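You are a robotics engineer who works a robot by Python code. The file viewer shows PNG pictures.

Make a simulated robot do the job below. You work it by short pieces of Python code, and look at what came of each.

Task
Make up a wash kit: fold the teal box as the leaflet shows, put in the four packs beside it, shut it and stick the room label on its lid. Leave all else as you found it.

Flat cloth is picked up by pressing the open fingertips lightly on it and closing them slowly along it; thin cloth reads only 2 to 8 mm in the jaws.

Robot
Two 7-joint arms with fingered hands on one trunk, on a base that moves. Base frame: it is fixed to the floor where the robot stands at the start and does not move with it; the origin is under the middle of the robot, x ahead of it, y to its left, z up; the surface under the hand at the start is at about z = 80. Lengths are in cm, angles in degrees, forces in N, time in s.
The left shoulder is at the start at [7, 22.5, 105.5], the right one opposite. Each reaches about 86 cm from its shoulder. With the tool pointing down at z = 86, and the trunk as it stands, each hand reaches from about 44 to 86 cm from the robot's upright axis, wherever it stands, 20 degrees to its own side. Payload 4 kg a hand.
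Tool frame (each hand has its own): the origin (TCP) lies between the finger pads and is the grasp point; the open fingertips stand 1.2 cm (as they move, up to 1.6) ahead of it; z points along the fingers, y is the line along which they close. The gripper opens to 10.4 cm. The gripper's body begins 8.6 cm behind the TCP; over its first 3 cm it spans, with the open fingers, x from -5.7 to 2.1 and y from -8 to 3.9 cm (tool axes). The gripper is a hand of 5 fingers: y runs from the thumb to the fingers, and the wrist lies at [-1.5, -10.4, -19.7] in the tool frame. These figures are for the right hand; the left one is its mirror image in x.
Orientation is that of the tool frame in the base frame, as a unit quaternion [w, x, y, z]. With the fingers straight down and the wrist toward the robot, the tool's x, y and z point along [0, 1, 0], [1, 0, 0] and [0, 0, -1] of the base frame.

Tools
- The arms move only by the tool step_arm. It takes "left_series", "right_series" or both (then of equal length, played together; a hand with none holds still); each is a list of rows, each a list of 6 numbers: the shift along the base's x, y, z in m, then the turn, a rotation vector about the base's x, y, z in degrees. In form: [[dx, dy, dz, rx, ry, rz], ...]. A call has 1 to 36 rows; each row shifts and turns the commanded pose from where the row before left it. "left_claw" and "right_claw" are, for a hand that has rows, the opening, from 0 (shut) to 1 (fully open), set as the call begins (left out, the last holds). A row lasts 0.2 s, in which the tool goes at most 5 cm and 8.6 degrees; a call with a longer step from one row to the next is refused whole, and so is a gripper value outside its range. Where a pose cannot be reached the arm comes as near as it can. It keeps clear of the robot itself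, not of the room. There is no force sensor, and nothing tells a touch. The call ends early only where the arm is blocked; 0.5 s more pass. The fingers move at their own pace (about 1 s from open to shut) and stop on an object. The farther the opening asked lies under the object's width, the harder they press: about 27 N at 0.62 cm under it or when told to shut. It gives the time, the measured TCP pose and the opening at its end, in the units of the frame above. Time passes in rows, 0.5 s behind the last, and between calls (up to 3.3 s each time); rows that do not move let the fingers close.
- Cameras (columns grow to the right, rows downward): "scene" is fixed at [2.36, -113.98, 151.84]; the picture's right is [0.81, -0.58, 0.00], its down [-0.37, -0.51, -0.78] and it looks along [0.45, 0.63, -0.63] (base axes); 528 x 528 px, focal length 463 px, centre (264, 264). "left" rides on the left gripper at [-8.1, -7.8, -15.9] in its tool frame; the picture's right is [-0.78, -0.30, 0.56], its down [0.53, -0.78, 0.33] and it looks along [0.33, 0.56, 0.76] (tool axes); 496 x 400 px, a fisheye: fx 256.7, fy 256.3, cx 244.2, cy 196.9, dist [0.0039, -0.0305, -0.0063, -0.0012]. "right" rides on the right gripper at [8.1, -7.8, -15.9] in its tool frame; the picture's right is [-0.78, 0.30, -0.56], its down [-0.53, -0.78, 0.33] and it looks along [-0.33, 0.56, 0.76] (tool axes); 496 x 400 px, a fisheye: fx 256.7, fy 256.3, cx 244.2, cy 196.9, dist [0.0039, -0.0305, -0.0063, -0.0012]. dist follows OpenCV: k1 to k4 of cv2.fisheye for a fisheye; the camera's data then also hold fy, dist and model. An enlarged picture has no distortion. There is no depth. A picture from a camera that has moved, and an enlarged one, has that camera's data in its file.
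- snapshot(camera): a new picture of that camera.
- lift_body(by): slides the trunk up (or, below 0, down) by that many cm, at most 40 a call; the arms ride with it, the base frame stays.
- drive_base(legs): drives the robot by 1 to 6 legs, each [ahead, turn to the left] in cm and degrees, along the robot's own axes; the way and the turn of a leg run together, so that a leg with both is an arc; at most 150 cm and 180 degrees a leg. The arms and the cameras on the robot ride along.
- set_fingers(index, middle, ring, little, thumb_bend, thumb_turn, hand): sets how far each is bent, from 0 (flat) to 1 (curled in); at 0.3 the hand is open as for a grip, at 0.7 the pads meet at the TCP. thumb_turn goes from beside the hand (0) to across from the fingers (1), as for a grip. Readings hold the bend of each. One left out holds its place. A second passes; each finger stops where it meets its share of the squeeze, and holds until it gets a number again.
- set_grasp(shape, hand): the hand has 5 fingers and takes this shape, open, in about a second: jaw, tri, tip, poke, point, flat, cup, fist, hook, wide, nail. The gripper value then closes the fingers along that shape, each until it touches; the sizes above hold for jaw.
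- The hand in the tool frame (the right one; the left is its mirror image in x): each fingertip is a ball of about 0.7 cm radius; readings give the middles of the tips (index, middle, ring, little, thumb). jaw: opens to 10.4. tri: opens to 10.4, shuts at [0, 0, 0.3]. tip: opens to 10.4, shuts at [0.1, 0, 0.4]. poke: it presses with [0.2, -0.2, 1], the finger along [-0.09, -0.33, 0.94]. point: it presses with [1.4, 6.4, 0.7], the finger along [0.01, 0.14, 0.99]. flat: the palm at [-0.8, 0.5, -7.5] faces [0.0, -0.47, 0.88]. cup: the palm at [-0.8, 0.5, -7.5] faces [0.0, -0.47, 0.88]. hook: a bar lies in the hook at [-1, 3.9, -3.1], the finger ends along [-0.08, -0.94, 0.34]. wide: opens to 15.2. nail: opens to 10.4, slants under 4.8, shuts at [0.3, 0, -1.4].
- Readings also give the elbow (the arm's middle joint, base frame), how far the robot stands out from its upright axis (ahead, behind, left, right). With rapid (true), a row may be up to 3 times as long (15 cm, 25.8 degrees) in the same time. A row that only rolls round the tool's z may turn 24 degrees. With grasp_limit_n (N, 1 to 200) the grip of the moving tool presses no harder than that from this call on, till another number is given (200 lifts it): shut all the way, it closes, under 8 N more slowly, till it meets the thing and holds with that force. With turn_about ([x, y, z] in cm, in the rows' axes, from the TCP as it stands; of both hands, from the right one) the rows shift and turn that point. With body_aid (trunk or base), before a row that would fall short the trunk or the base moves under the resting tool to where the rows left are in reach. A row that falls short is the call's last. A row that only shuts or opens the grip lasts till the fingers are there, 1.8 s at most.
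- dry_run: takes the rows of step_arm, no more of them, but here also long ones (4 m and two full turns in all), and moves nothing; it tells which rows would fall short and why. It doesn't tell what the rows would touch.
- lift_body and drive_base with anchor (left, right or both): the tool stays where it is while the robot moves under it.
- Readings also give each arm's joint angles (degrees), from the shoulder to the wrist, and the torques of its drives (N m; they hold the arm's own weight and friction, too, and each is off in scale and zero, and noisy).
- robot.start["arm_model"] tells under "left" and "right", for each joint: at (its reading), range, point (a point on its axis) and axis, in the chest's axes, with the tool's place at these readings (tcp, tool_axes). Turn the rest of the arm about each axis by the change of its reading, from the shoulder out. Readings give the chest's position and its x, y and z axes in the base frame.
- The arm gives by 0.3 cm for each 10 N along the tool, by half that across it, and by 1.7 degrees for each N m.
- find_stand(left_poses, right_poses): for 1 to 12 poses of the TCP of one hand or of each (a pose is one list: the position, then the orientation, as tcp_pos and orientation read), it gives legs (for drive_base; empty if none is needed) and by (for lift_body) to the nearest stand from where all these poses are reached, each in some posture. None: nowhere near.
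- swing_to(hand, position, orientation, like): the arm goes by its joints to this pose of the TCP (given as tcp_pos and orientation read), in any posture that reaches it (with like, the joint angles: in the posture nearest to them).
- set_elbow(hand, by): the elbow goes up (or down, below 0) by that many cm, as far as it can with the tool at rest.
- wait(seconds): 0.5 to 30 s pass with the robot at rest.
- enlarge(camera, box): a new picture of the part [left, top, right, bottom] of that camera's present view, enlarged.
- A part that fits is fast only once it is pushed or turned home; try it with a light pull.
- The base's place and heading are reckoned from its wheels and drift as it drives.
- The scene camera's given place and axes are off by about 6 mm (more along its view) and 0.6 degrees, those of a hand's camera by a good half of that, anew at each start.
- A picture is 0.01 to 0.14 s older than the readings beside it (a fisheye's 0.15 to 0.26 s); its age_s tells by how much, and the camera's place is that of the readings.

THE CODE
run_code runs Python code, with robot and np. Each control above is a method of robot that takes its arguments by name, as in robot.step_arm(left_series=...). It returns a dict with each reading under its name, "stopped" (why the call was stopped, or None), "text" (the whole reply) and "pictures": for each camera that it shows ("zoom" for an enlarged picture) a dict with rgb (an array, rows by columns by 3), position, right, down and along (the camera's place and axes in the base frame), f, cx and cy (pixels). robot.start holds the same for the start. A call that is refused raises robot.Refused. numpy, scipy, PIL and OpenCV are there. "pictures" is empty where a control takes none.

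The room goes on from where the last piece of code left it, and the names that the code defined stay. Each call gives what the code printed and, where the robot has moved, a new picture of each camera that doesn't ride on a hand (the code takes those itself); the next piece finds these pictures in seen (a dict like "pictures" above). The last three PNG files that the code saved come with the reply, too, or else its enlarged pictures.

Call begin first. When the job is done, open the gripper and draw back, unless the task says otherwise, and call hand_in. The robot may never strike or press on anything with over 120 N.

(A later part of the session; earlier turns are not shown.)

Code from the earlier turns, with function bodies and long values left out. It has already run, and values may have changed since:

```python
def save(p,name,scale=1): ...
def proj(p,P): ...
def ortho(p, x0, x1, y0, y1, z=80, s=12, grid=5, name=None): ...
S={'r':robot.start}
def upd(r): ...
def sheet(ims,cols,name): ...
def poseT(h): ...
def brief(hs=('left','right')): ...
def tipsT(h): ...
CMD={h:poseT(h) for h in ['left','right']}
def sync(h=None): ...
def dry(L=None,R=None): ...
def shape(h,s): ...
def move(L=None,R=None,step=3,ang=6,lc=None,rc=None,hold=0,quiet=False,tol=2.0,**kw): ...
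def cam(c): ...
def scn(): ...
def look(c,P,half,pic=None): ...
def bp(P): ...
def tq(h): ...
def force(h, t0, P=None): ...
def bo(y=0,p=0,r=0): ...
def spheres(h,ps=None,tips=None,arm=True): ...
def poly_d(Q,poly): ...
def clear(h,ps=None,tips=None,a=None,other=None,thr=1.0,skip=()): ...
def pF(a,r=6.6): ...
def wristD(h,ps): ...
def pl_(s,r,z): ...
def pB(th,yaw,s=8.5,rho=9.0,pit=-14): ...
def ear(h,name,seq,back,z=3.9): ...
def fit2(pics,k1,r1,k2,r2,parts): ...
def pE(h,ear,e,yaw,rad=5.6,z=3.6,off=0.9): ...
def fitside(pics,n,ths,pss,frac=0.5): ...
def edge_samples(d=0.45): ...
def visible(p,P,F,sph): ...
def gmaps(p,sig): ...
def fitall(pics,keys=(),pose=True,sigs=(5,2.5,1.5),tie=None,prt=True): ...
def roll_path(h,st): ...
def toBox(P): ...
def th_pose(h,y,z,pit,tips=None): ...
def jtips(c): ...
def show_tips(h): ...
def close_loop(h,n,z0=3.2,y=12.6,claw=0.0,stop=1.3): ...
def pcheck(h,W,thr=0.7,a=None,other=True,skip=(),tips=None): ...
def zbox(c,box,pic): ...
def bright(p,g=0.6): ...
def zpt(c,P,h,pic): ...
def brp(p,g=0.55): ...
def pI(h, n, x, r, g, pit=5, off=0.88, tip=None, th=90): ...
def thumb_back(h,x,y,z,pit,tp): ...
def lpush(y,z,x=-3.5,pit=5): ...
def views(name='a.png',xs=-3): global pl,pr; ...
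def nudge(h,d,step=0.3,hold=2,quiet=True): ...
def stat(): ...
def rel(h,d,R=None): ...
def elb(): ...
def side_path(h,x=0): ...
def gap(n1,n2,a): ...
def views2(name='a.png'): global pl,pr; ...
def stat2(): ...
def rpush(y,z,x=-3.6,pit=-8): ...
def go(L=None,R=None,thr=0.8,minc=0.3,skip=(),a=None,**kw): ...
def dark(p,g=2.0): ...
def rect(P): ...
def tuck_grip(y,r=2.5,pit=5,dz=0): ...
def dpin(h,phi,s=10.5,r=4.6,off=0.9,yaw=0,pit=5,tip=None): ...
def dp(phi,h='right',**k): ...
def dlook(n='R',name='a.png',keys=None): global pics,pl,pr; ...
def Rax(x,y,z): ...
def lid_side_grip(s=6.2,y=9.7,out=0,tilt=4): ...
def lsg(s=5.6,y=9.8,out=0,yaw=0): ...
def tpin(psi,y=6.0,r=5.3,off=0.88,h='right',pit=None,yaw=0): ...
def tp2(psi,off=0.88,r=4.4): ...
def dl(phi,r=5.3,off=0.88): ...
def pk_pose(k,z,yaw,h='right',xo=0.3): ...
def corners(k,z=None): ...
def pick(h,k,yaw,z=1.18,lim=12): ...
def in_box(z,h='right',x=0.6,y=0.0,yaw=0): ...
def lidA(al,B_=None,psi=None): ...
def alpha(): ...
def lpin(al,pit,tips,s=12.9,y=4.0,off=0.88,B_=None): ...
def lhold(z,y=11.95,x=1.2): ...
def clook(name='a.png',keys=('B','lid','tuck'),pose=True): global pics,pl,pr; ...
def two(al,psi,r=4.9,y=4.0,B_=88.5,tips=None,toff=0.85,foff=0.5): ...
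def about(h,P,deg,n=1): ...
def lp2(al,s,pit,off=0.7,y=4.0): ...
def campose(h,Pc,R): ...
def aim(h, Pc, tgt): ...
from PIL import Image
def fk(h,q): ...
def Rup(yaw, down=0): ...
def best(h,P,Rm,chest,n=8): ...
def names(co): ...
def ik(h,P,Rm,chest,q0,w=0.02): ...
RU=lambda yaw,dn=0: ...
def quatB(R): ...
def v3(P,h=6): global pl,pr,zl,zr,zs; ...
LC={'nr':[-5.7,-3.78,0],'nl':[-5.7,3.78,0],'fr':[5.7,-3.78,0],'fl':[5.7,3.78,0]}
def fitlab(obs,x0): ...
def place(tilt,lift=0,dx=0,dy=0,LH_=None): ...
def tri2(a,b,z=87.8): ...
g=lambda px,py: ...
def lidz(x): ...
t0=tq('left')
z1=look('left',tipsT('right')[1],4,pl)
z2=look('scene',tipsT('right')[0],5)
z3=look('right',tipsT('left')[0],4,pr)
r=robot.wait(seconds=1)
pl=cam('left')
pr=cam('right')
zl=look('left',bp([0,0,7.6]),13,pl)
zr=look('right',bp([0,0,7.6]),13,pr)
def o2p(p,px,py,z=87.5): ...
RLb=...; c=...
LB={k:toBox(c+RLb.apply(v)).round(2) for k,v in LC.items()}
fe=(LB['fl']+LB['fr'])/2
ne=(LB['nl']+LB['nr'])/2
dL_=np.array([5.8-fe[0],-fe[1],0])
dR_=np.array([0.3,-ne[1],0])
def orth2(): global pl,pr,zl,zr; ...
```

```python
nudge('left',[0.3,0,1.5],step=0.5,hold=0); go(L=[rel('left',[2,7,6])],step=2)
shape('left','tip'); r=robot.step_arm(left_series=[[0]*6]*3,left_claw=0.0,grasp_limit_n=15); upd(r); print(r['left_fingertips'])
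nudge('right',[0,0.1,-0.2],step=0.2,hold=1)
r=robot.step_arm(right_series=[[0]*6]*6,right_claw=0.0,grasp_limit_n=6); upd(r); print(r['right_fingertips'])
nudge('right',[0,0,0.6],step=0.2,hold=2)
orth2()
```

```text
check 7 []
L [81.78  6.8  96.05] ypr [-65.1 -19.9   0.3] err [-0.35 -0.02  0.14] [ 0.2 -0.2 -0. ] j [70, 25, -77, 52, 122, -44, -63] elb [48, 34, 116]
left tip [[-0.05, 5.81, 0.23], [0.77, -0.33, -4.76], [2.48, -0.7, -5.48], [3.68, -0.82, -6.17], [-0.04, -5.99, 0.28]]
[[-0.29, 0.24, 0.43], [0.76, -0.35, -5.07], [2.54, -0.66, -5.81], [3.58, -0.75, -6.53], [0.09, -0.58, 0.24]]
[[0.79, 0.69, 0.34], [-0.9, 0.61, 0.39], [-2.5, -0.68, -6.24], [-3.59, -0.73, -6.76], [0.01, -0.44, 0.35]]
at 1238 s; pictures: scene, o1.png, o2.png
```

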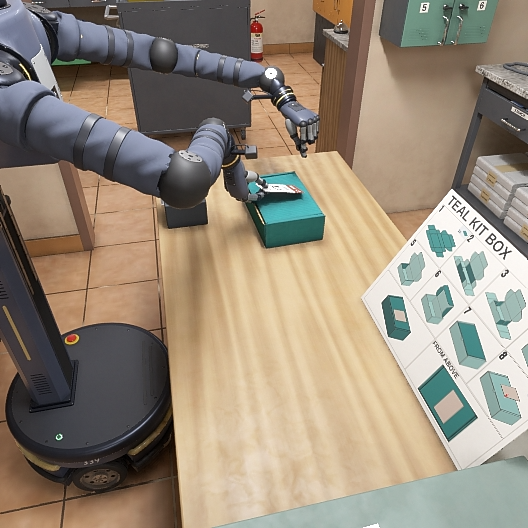

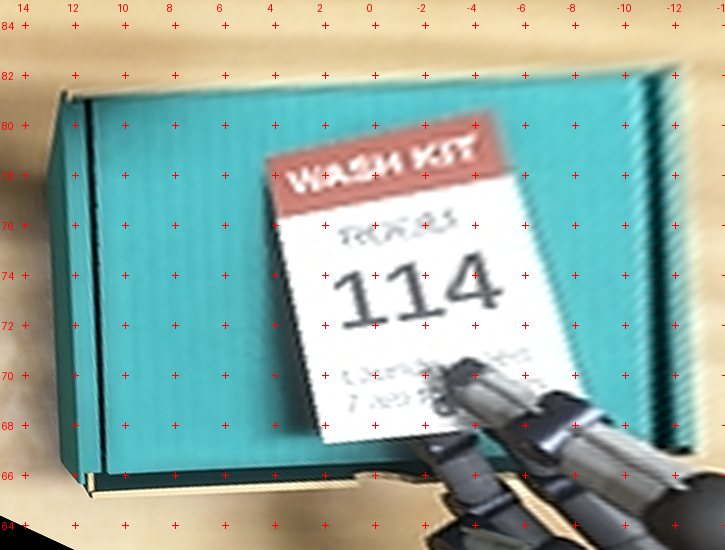

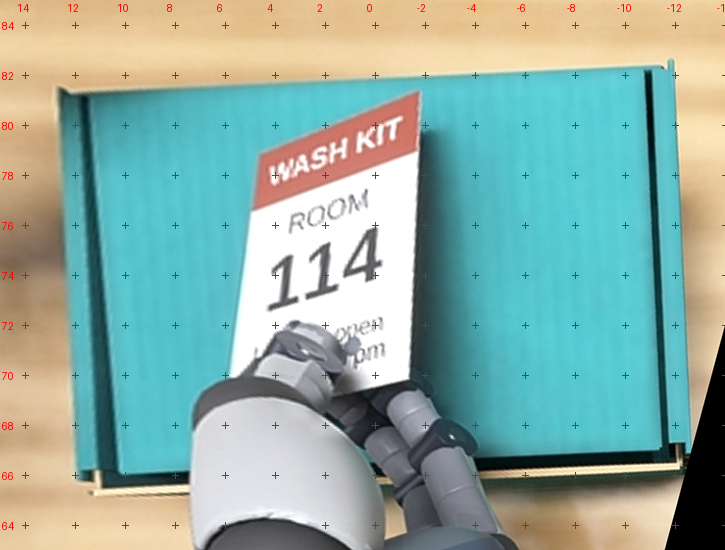

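```python
c,RLb=fitlab([(zl,'fl',*o2p(zl,264,158),1),(zl,'fr',*o2p(zl,493,108),1),(zl,'nl',*o2p(zl,324,444),1),(zr,'fl',*o2p(zr,259,154),1),(zr,'fr',*o2p(zr,420,91),1),(zr,'nr',*o2p(zr,410,381),1)],np.r_[73,0,89,0,0.25,0])
print({k:toBox(c+RLb.apply(v)).round(2) for k,v in LC.items()}); print('R tips in label',RLb.inv().apply(tipsT('right')-c).round(2))
p,R=poseT('right'); LH=(R.inv().apply(c-p),R.inv()*RLb)
for tilt in (10,12,14,16,18):
    ps=place(tilt); print(tilt,ps[0].round(1),clear('right',ps,thr=1.2))
```

```text
c [73.54  0.33 89.64] yaw,pitch(down+),roll [  4.8  11.1 -13.2] res [-0.3 -0.4  0.1  0.2 -0.4 -0.1  0.3 -0.1  0.   0.2  0.1 -0. ]
{'nr': array([-5.67, -3.49, 11.58]), 'nl': array([-6.28,  3.85,  9.89]), 'fr': array([ 5.51, -3.06,  9.39]), 'fl': array([4.9 , 4.28, 7.7 ])}
R tips in label [[ -4.17  -1.44  -0.36]
 [ -4.9    0.08  -0.33]
 [-11.48  -1.59   1.84]
 [-12.45  -0.8    2.03]
 [ -4.37  -0.64   0.74]]
10 [69.6 -1.1 89.8] mid2/F:-0.7 mid2/lid:-0.4 mid2/tuck:-0.4 mid1/F:-0.2 mid3/lid:-0.1 ix1/F:0.2 ix2/F:0.2 ix2/lid:0.4 ix2/tuck:0.4
12 [69.7 -1.1 90.1] mid2/F:-0.2 mid1/F:-0.0 mid2/lid:0.1 mid2/tuck:0.1 mid3/lid:0.3 ix1/F:0.6 mid1/lid:0.6 mid1/tuck:0.6 ix2/F:0.7
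14 [69.8 -1.1 90.5] mid2/F:0.2 mid1/F:0.3 mid2/lid:0.5 mid2/tuck:0.5 mid3/lid:0.7 mid1/lid:0.9 mid1/tuck:0.9 ix1/F:1.1 ix2/F:1.2
16 [69.9 -1.1 90.8] mid2/F:0.7 mid1/F:0.8 mid2/lid:1.0 mid2/tuck:1.0 mid3/lid:1.1
18 [70.  -1.1 91.2] mid1/F:1.2 mid2/F:1.2
at 1238 s; pictures: none, as the robot has not moved
```

```python
RP=bo(-70,-12); tl=np.array(S['r']['left_fingertips']); PK2=(tl[0]+tl[4])/2
ps=place(16,0.5,dx=-0.1)
Wl=[(bp([4.3,0,12.5])-RP.apply(PK2),RP)]; dry(L=Wl)
go(R=[(poseT('right')[0]+[0,0,0.5],None),ps],step=0.5,ang=2,hold=0)
go(L=Wl,step=1.5,ang=3,hold=3)
print(clear('left',other=spheres('right'),thr=3))
orth2()
```

```text
every row is in reach
check 4 []
R [69.68 -1.22 91.36] ypr [-162.7   65.4  -13.9] err [-0.13 -0.15  0.04] [-0.3  0.   0.1] j [66, 28, -88, 98, 50, -59, -132] elb [46, -36, 113]
check 6 []
L [77.86  0.1  92.97] ypr [-67.3 -12.1   0.6] err [-0.44  0.02  0.05] [ 0.2 -0.5  0.2] j [74, 20, -89, 60, 113, -38, -47] elb [49, 32, 117]
at 1243 s; pictures: scene, o1.png, o2.png
```

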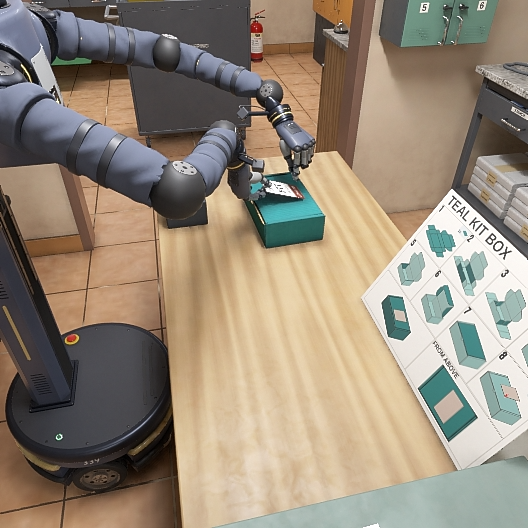

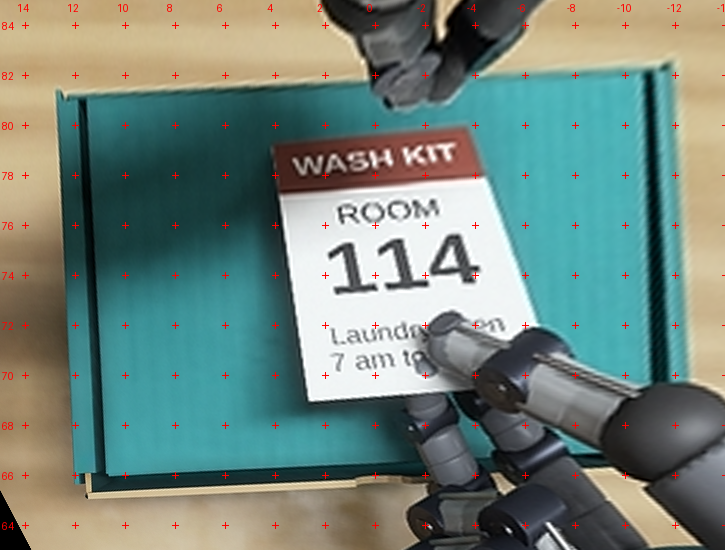

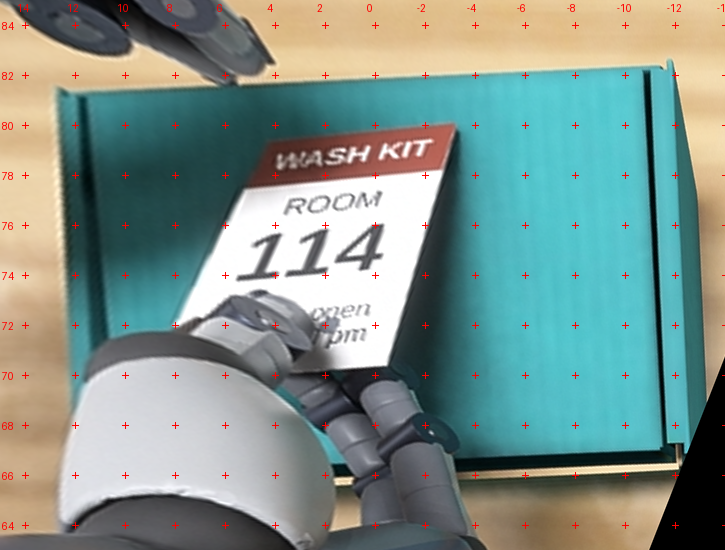

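```python
c,RLb=fitlab([(zl,'fl',*o2p(zl,272,145),1),(zl,'fr',*o2p(zl,471,126),1),(zl,'nl',*o2p(zl,309,402),1),(zr,'fl',*o2p(zr,267,142),1),(zr,'fr',*o2p(zr,456,124),1),(zr,'nr',*o2p(zr,387,366),1)],np.r_[73,0,89,0,0.25,0])
print({k:toBox(c+RLb.apply(v)).round(2) for k,v in LC.items()})
p,R=poseT('right'); LH=(R.inv().apply(c-p),R.inv()*RLb)
ps=place(16,-0.05,dx=0.0); e=poseT('right')[0]-CMD['right'][0]; print(ps[0]-p,np.degrees((ps[1]*R.inv()).as_rotvec()))
move(R=[(ps[0]-e,ps[1])],step=0.2,ang=1,hold=2)
lt=lambda: toBox((tipsT('left')[0]+tipsT('left')[4])/2)
nudge('left',np.array([4.3,0,9.6])-lt(),step=0.5,hold=2); nudge('left',np.array([4.3,0,9.5])-lt(),step=0.5,hold=2); t0=tq('left'); print(lt().round(2))
for k in range(8):
    nudge('left',[0,0,-0.15],step=0.15,hold=1); F=force('left',t0); print(lt().round(2),F)
    if F[2]<-3: break
orth2()
```

```text
c [7.404e+01 1.000e-02 8.962e+01] yaw,pitch(down+),roll [ 3.2 19.  -2.4] res [-0.3 -0.6 -0.3  0.9 -0.6 -0.4 -0.1 -0.8  0.4  0.8  0.6 -0.2]
{'nr': array([-5.21, -3.78, 11.63]), 'nl': array([-5.39,  3.78, 11.33]), 'fr': array([ 5.57, -3.67,  7.92]), 'fl': array([5.39, 3.89, 7.62])}
[ 0.17366239 -0.01117019 -0.77762771] [ 2.43277847 -2.8454983  -1.30533393]
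R [69.83 -1.08 90.68] ypr [-167.3   68.6  -17.3] err [-0.15  0.    0.14] [-0.2  0.2  0. ] j [63, 29, -88, 99, 44, -56, -129] elb [45, -37, 112]
[ 4.29 -0.11  9.43]
[ 4.27 -0.18  9.31] [-0.2 -0.8 -0.2]
[ 4.29 -0.19  9.26] [-0.6 -0.4 -1.2]
[ 4.17 -0.01  9.3 ] [-0.7 -0.7 -3.5]
at 1249 s; pictures: scene, o1.png, o2.png
```

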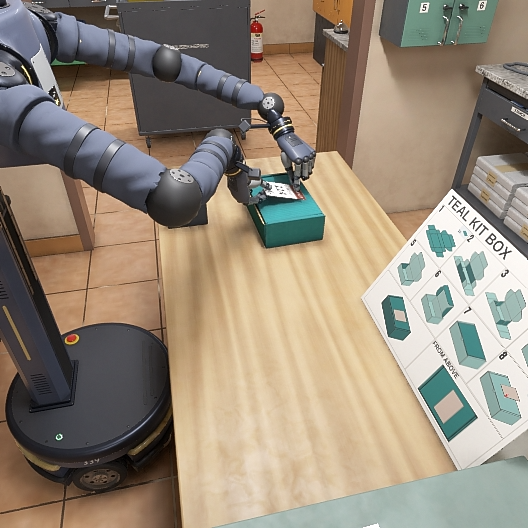

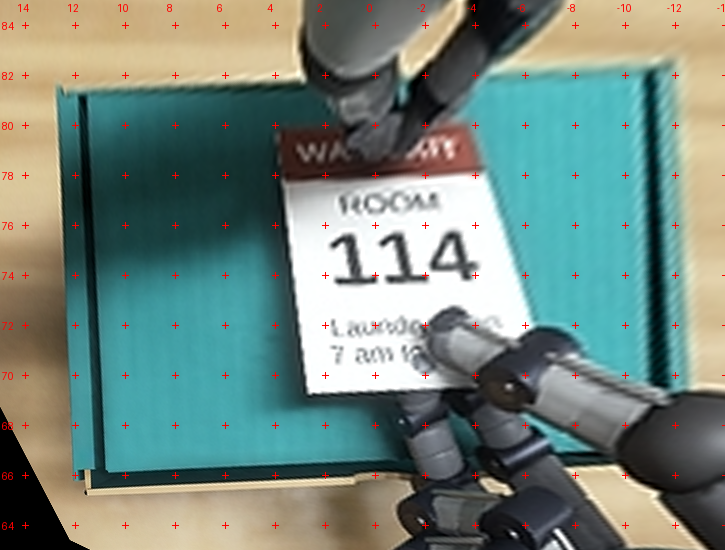

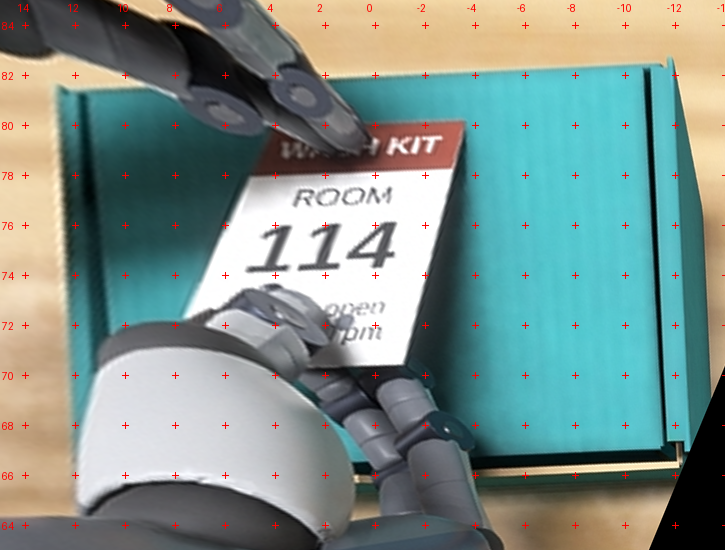

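```python
r=robot.step_arm(right_series=[[0]*6]*3,right_claw=0.14); upd(r); print(lt().round(2),force('left',t0),clear('right',thr=0.8))
for k in range(3):
    F=force('left',t0); dz=-0.12 if F[2]>-4 else 0
    move(L=[rel('left',[0,0,dz])],R=[rel('right',[-0.5,0,0])],step=0.25,hold=1,quiet=True); print(lt().round(2),force('left',t0))
move(L=[rel('left',[0,0,0])],hold=1,quiet=True)
orth2()
```

```text
[4.12 0.   9.27] [-0.7 -0.9 -3.3] mid2/F:0.3 mid1/F:0.5 mid2/lid:0.6 mid2/tuck:0.6 mid3/lid:0.7
[ 4.29 -0.19  9.28] [-1.   0.1 -3.9]
[ 4.29 -0.19  9.24] [-0.2 -0.7 -5.3]
[ 4.3  -0.18  9.03] [-0.3 -0.8 -4.8]
at 1255 s; pictures: scene, o1.png, o2.png
```

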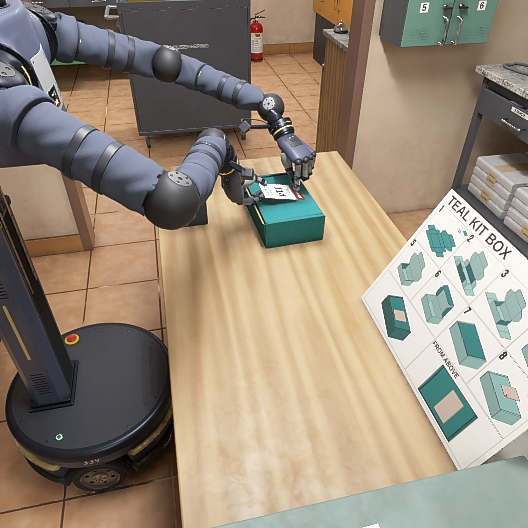

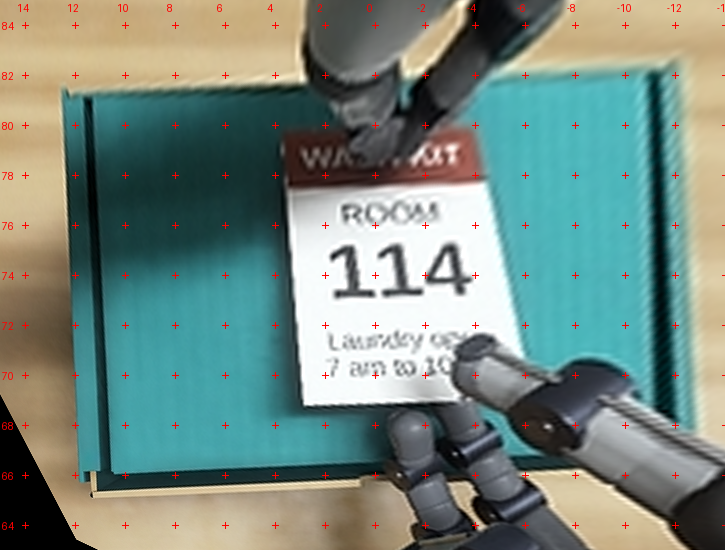

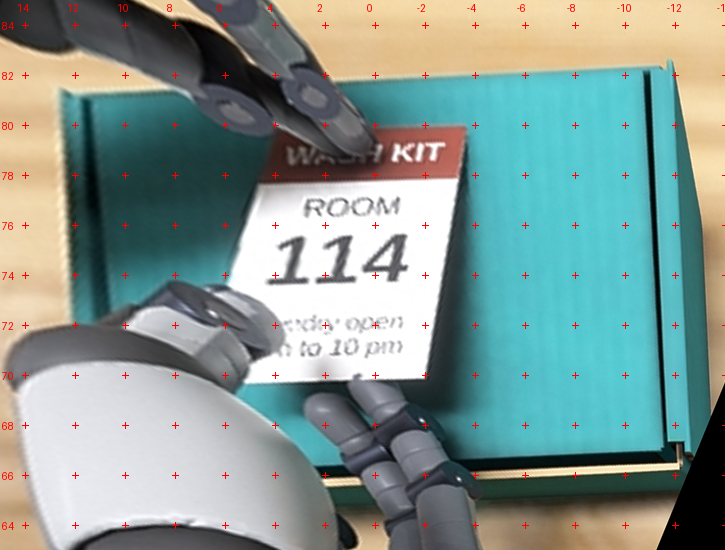

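```python
c,RLb=fitlab([(zl,'fl',*o2p(zl,281,131),1),(zl,'fr',*o2p(zl,476,126),1),(zl,'nl',*o2p(zl,303,406),1),(zr,'fr',*o2p(zr,467,126),1),(zr,'nr',*o2p(zr,424,378),1)],np.r_[73,0,89,0,0.25,0])
LB={k:toBox(c+RLb.apply(v)).round(2) for k,v in LC.items()}; print(LB)
dy=float(np.clip((LB['fl'][1]+LB['fr'][1])/2-(LB['nl'][1]+LB['nr'][1])/2,-0.35,0.35)); print(dy)
move(R=[rel('right',[0,dy,0])],step=0.15,hold=1,quiet=True)
for k in range(4):
    F=force('left',t0); dz=-0.1 if F[2]>-3.5 else 0
    move(L=[rel('left',[0,0,dz])],R=[rel('right',[-0.35,0,0])],step=0.2,hold=1,quiet=True); print(lt().round(2),force('left',t0))
move(L=[rel('left',[0,0,0])],hold=1,quiet=True)
orth2()
```

```text
c [74.13 -0.17 88.77] yaw,pitch(down+),roll [ 1.6 11.7 -0.4] res [ 0.4 -0.1 -0.   0.6 -0.3 -0.2 -0.2  0.1  0.3 -0. ]
{'nr': array([-5.47, -3.81,  9.96]), 'nl': array([-5.35,  3.75,  9.9 ]), 'fr': array([ 5.69, -4.  ,  7.65]), 'fl': array([5.81, 3.56, 7.59])}
-0.18999999999999995
[ 4.3  -0.18  8.99] [-0.2 -1.2 -4.1]
[ 4.36 -0.17  9.07] [-0.5 -0.7 -2.8]
[4.24 0.06 8.81] [ 0.  -0.5 -1.1]
[4.28 0.06 8.79] [-0.3 -0.5 -1.7]
at 1260 s; pictures: scene, o1.png, o2.png
```

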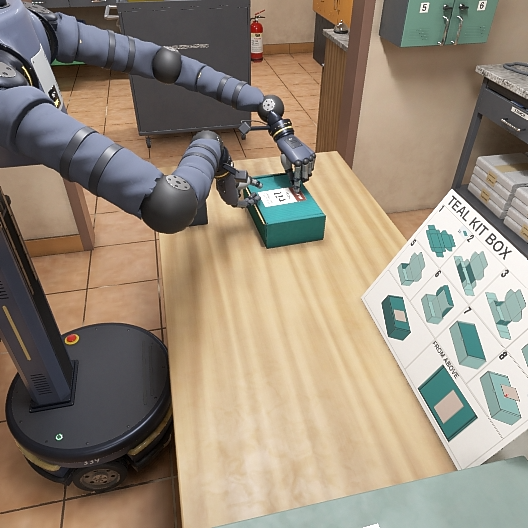

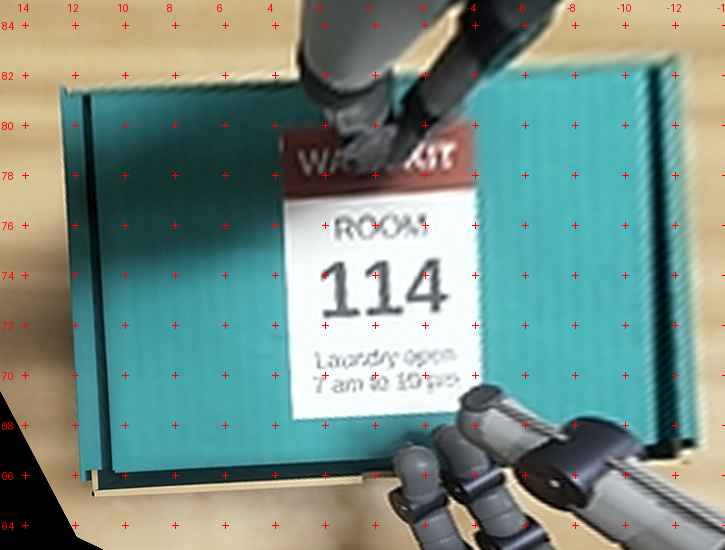

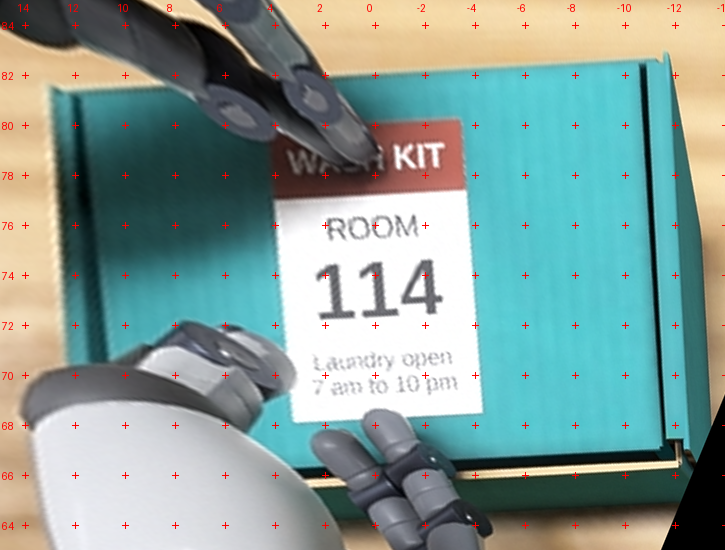

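```python
go(R=[rel('right',[-2,0,0.6]),rel('right',[-5,-4,5])],step=1,minc=0.1)
def press(x,y,Fm,maxd=1.6,first=False):
    global t0
    if not first:
        nudge('left',[0,0,9.7-toBox(CMD['left'][0]+CMD['left'][1].apply(PK2))[2]],step=0.6,hold=0)
        t=toBox(CMD['left'][0]+CMD['left'][1].apply(PK2)); nudge('left',[x-t[0]+0.2,y-t[1],0],step=1.2,hold=1)
        nudge('left',[0,0,9.0-lt()[2]],step=0.4,hold=2); t0=tq('left')
    out=[]
    for k in range(int(maxd/0.25)):
        nudge('left',[0,0,-0.25],step=0.25,hold=0); F=force('left',t0); out.append((round(float(lt()[2]),2),float(F[2])))
        if F[2]<-Fm: break
    nudge('left',[0,0,0],hold=4); print((x,y),lt().round(2),out,force('left',t0))
press(4.3,0,12,first=True)
press(0,0,12,maxd=2.3)
v3(bp([0,0,7]),13)
```

```text
check 7 [(0.8, 'ix3/F', 0)]
R [61.98 -5.57 95.8 ] ypr [-167.6   68.8  -17.5] err [-0.3   0.06  0.26] [-0.1  0.1 -0. ] j [64, 42, -87, 122, 42, -64, -122] elb [42, -43, 114]
(4.3, 0) [ 4.25 -0.02  8.54] [(8.74, -5.8), (8.55, -9.7), (8.54, -13.2)] [  2.7  -3.7 -13.6]
(0, 0) [-0.05 -0.05  8.64] [(8.73, -0.7), (8.76, -0.9), (8.5, -2.6), (8.48, -7.0), (8.5, -10.1), (8.64, -13.2)] [  2.3  -2.4 -12.9]
at 1272 s; pictures: scene, a.png
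```

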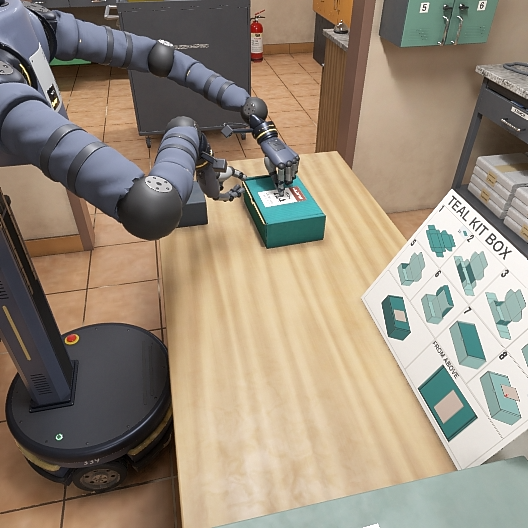

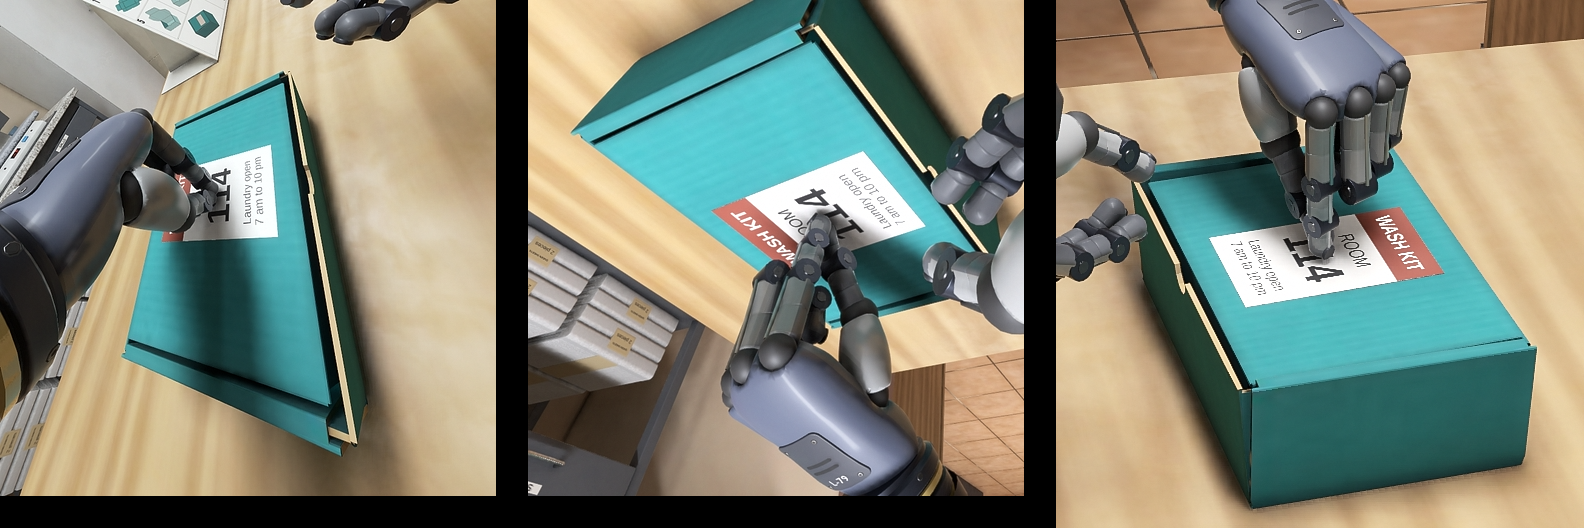

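```python
go(R=[rel('right',[-4,-5,2])],step=2)
for (x,y,Fm) in ((-4.2,0,9),(-4.3,2.5,8),(-4.3,-2.5,8),(0,-2.4,9),(4.4,-2.5,10),(4.4,2.5,10),(0,2.4,9),(0,0,16)):
    press(x,y,Fm,maxd=2.4)
nudge('left',[0,0,3],step=0.6,hold=0)
go(L=[rel('left',[0,12,5])],step=2,hold=2)
orth2()
zs=look('scene',bp([0,0,6]),15); save(zs,'a.png')
```

```text
check 5 []
R [ 58.5  -10.76  97.68] ypr [-167.5   68.8  -17.4] err [-0.01  0.04  0.14] [-0.1 -0.  -0.1] j [64, 54, -86, 132, 44, -62, -123] elb [38, -48, 116]
(-4.2, 0) [-4.38  0.11  8.35] [(8.75, -1.0), (8.51, -1.1), (8.35, -2.5), (8.36, -5.7), (8.32, -10.3)] [ 1.3 -1.7 -9.9]
(-4.3, 2.5) [-4.33  2.43  8.36] [(8.84, -1.3), (8.51, -1.2), (8.28, -3.2), (8.22, -5.6), (8.36, -10.9)] [ 1.9 -1.  -9.5]
(-4.3, -2.5) [-4.43 -2.53  8.35] [(8.59, -0.8), (8.41, -0.7), (8.36, -3.9), (8.37, -5.2), (8.35, -9.6)] [ 1.   0.2 -8. ]
(0, -2.4) [-0.15 -2.45  8.56] [(8.55, -2.0), (8.42, -3.0), (8.45, -6.8), (8.44, -9.0), (8.56, -13.6)] [  2.7  -3.8 -13.4]
(4.4, -2.5) [ 4.33 -2.45  8.57] [(8.71, -1.3), (8.7, -3.0), (8.68, -8.0), (8.54, -10.9)] [  2.8  -2.6 -11.6]
(4.4, 2.5) [4.49 2.37 8.62] [(8.68, -1.8), (8.65, -6.4), (8.63, -9.5), (8.62, -12.8)] [  3.4  -3.  -12.1]
(0, 2.4) [-0.05  2.51  8.43] [(8.88, -0.5), (8.61, -0.1), (8.56, -3.2), (8.45, -6.5), (8.43, -9.6)] [ 2.  -1.5 -9. ]
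(0, 0) [ 0.16 -0.23  8.42] [(8.56, 0.4), (8.53, -4.0), (8.51, -6.9), (8.51, -11.0), (8.48, -14.3), (8.51, -16.8)] [  0.2   0.  -15.5]
check 9 []
L [73.27 11.68 95.49] ypr [-67.4 -11.9   0.5] err [-0.39 -0.21  0.01] [ 0.2 -0.4  0.1] j [73, 42, -86, 79, 113, -40, -48] elb [44, 42, 119]
at 1338 s; pictures: scene, o1.png, o2.png, a.png
```

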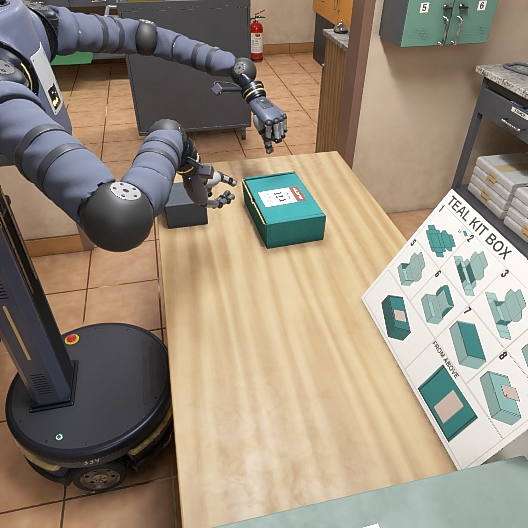

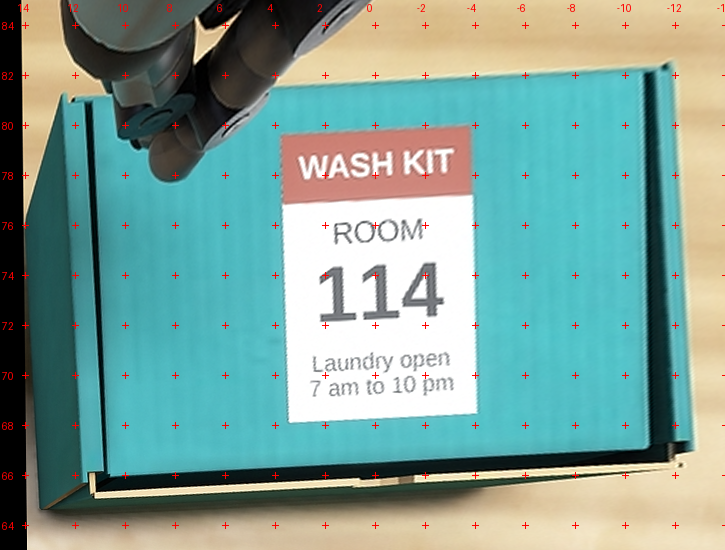

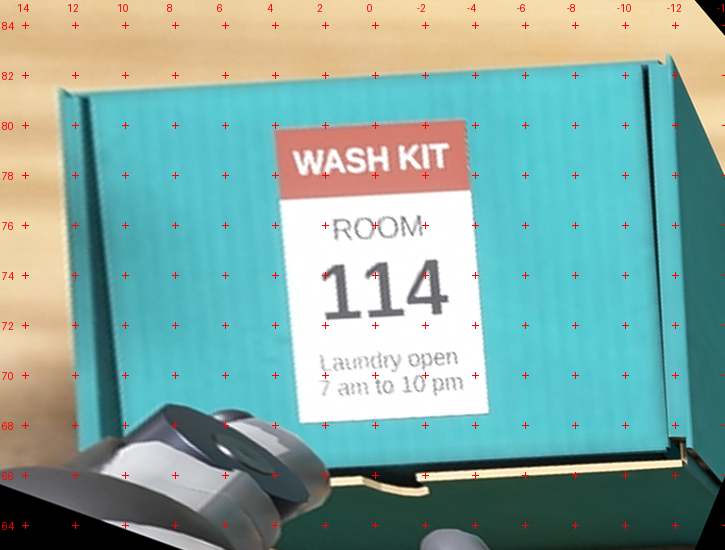

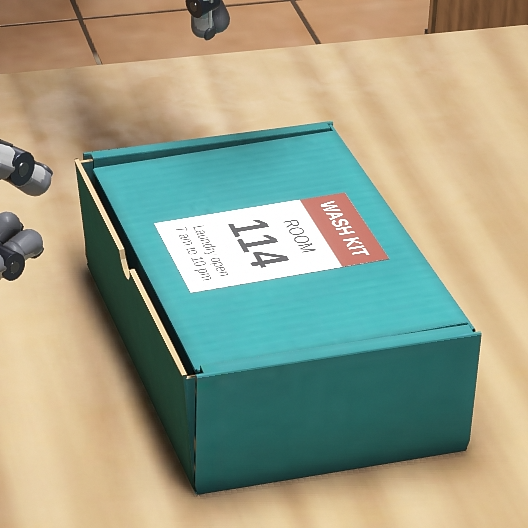

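```python
zr0=zr
go(L=[(bp([2.2,0,10.5])-RP.apply(PK2),RP)],step=2)
press(2,0,3,maxd=1.5)
for k in range(4):
    nudge('left',[-0.5,0,0],step=0.25,hold=1); print(lt().round(2),force('left',t0))
nudge('left',[0,0,2.5],step=0.5,hold=0)
go(L=[rel('left',[0,12,5])],step=2,hold=2)
pr=cam('right'); zr=look('right',bp([0,0,7.6]),13,pr)
ortho(zr0,63,85,-14,15,z=87.3,s=25,grid=2,name='o1.png'); ortho(zr,63,85,-14,15,z=87.3,s=25,grid=2,name='o2.png')
```

```text
check 9 []
L [75.79 -0.1  90.9 ] ypr [-67.4 -11.9   0.5] err [-0.42 -0.08 -0.02] [ 0.2 -0.4  0.1] j [72, 22, -90, 64, 110, -34, -44] elb [48, 33, 116]
(2, 0) [2.03 0.   8.52] [(8.82, 0.3), (8.55, -1.2), (8.52, -4.5)] [ 0.4 -0.7 -4.2]
[1.8  0.04 8.61] [-1.5  0.7 -3.7]
[1.46 0.01 8.6 ] [-1.5  0.5 -4. ]
[ 0.85 -0.01  8.54] [-1.3  0.4 -3.2]
[ 0.25 -0.08  8.54] [-0.2  0.1 -4.2]
check 9 []
L [73.35 11.74 95.94] ypr [-67.4 -12.    0.6] err [-0.31 -0.14 -0.04] [ 0.2 -0.5  0.1] j [74, 42, -87, 79, 114, -40, -48] elb [44, 43, 118]
at 1359 s; pictures: scene, o1.png, o2.png
```

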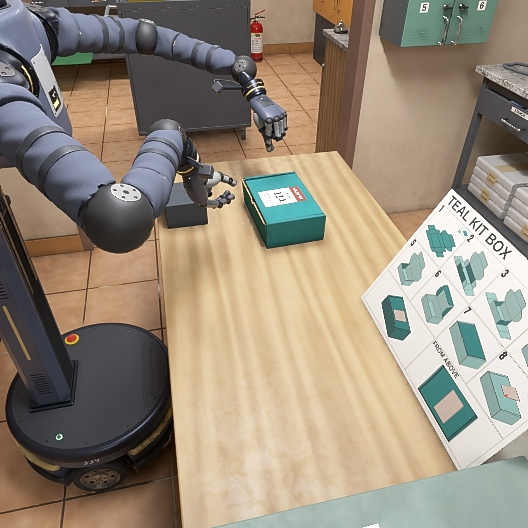

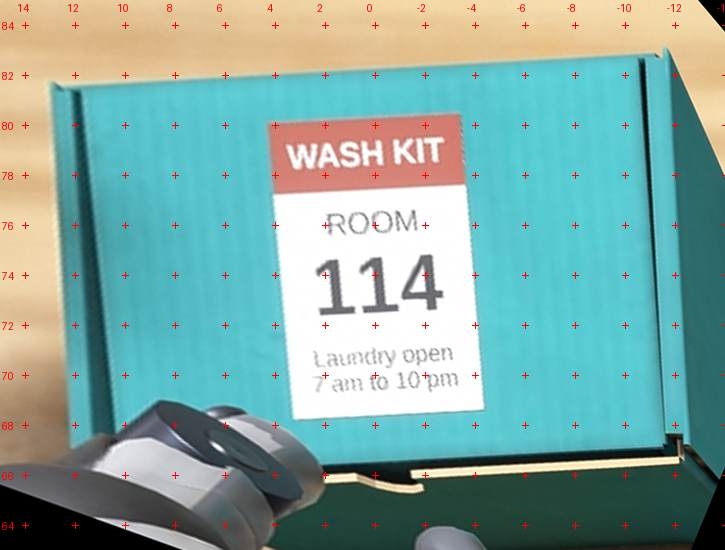

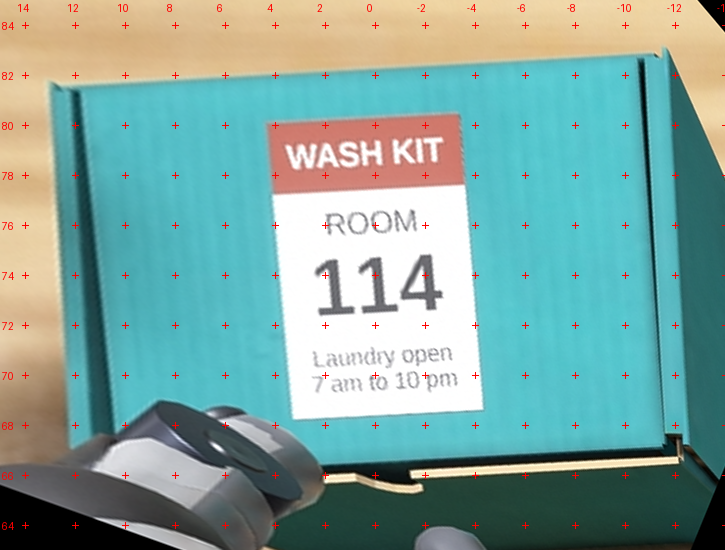

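```python
go(L=[rel('left',[-6,10,9])],R=[rel('right',[0,-3,5])],step=2.5)
shape('left','jaw'); shape('right','jaw')
r=robot.drive_base(legs=[[-13,0]]); upd(r); print(r['stopped']); sync()
r=robot.wait(seconds=5); upd(r); brief()
zs=look('scene',bp([0,0,5]),15); zd=look('scene',[48,8,84],12)
pl=cam('left'); pr=cam('right'); zl=look('left',bp([0,0,5]),16,pl); zr=look('right',bp([0,0,5]),16,pr)
sheet([Image.fromarray(p['rgb']) for p in (zs,zd,zl,zr)],2,'a.png')
Image.fromarray(robot.start['pictures']['scene']['rgb']).save('start.png')
```

```text
check 10 []
check 4 []
L [ 66.73  21.47 105.  ] ypr [-67.4 -12.    0.6] err [-0.48 -0.13  0.02] [ 0.2 -0.5  0.1] j [80, 63, -82, 96, 118, -50, -46] elb [35, 51, 123]
R [ 58.43 -13.79 102.73] ypr [-167.6   68.8  -17.5] err [-0.21  0.01  0.19] [-0.1  0.1 -0. ] j [70, 61, -82, 136, 56, -64, -128] elb [35, -51, 120]
left jaw [[-0.54, 5.7, 0.31], [1.05, 5.84, 0.38], [2.79, 6.01, 0.02], [4.3, 5.66, -1.89], [-0.08, -5.93, 0.25]]
right jaw [[0.7, 5.79, 0.3], [-1.12, 5.93, 0.51], [-2.66, 5.88, -0.01], [-4.22, 5.39, -1.67], [0.03, -5.89, 0.19]]
None
L pos [ 53.92  21.59 104.92] ypr [-67.3 -12.    0.6] w 9.78 j [80, 63, -82, 96, 118, -50, -46] elb [23.0, 51.0, 123.0]
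R pos [ 45.56 -13.56 102.71] ypr [-167.3   68.9  -17.3] w 9.7 j [70, 61, -82, 136, 55, -64, -128] elb [22.0, -51.0, 120.0]
at 1379 s; pictures: scene, a.png, start.png
```

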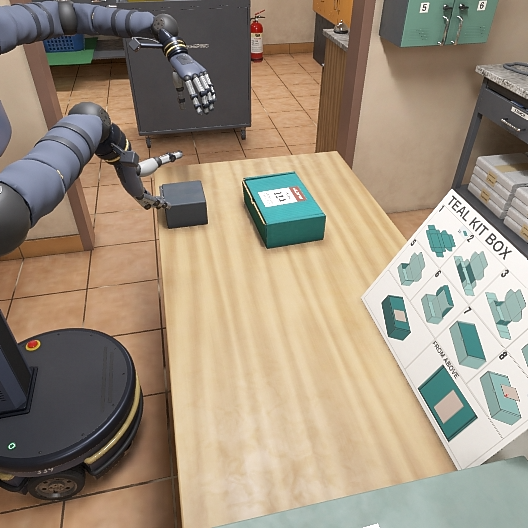

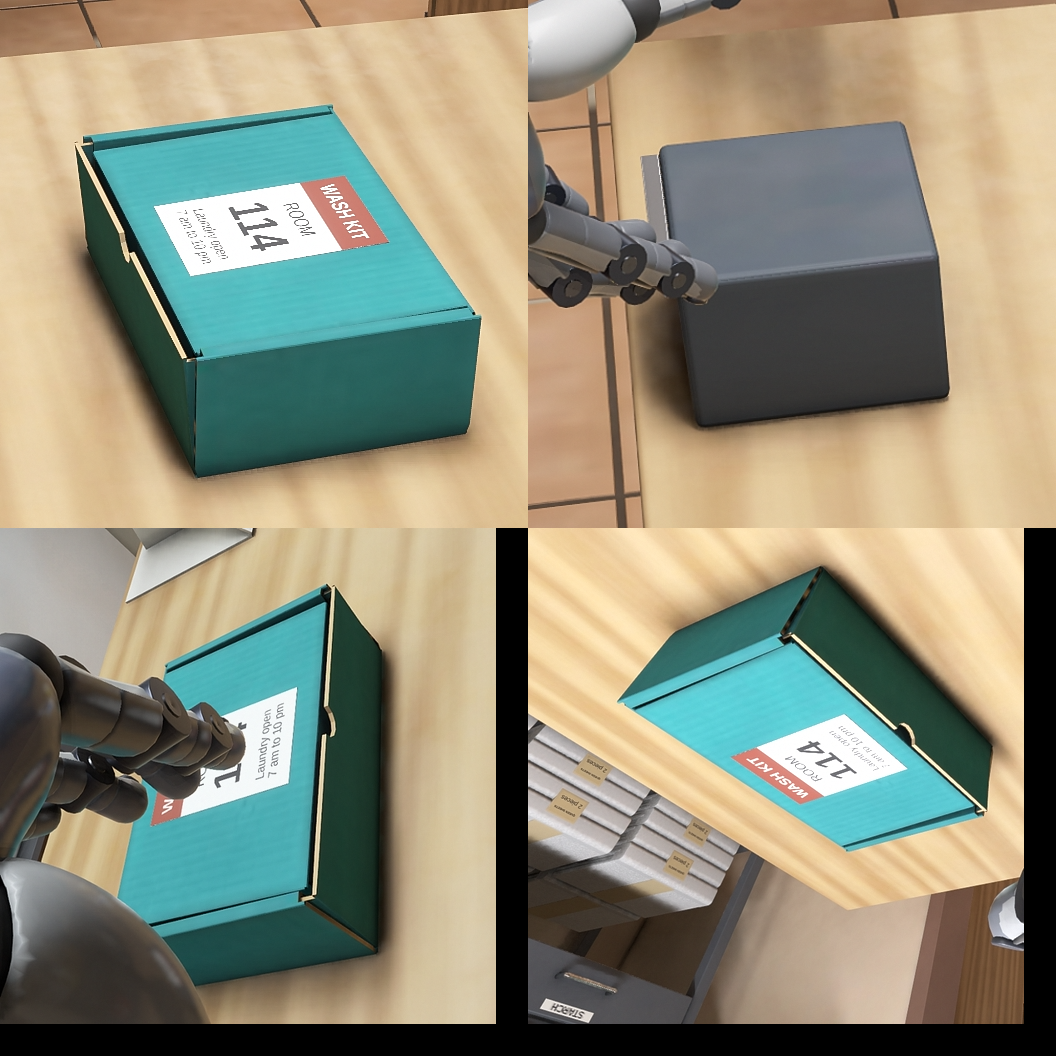

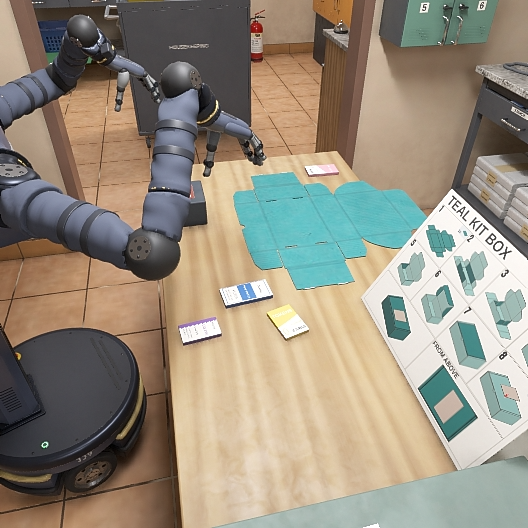

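Request:
hand_in()

```text
Handed in.
```

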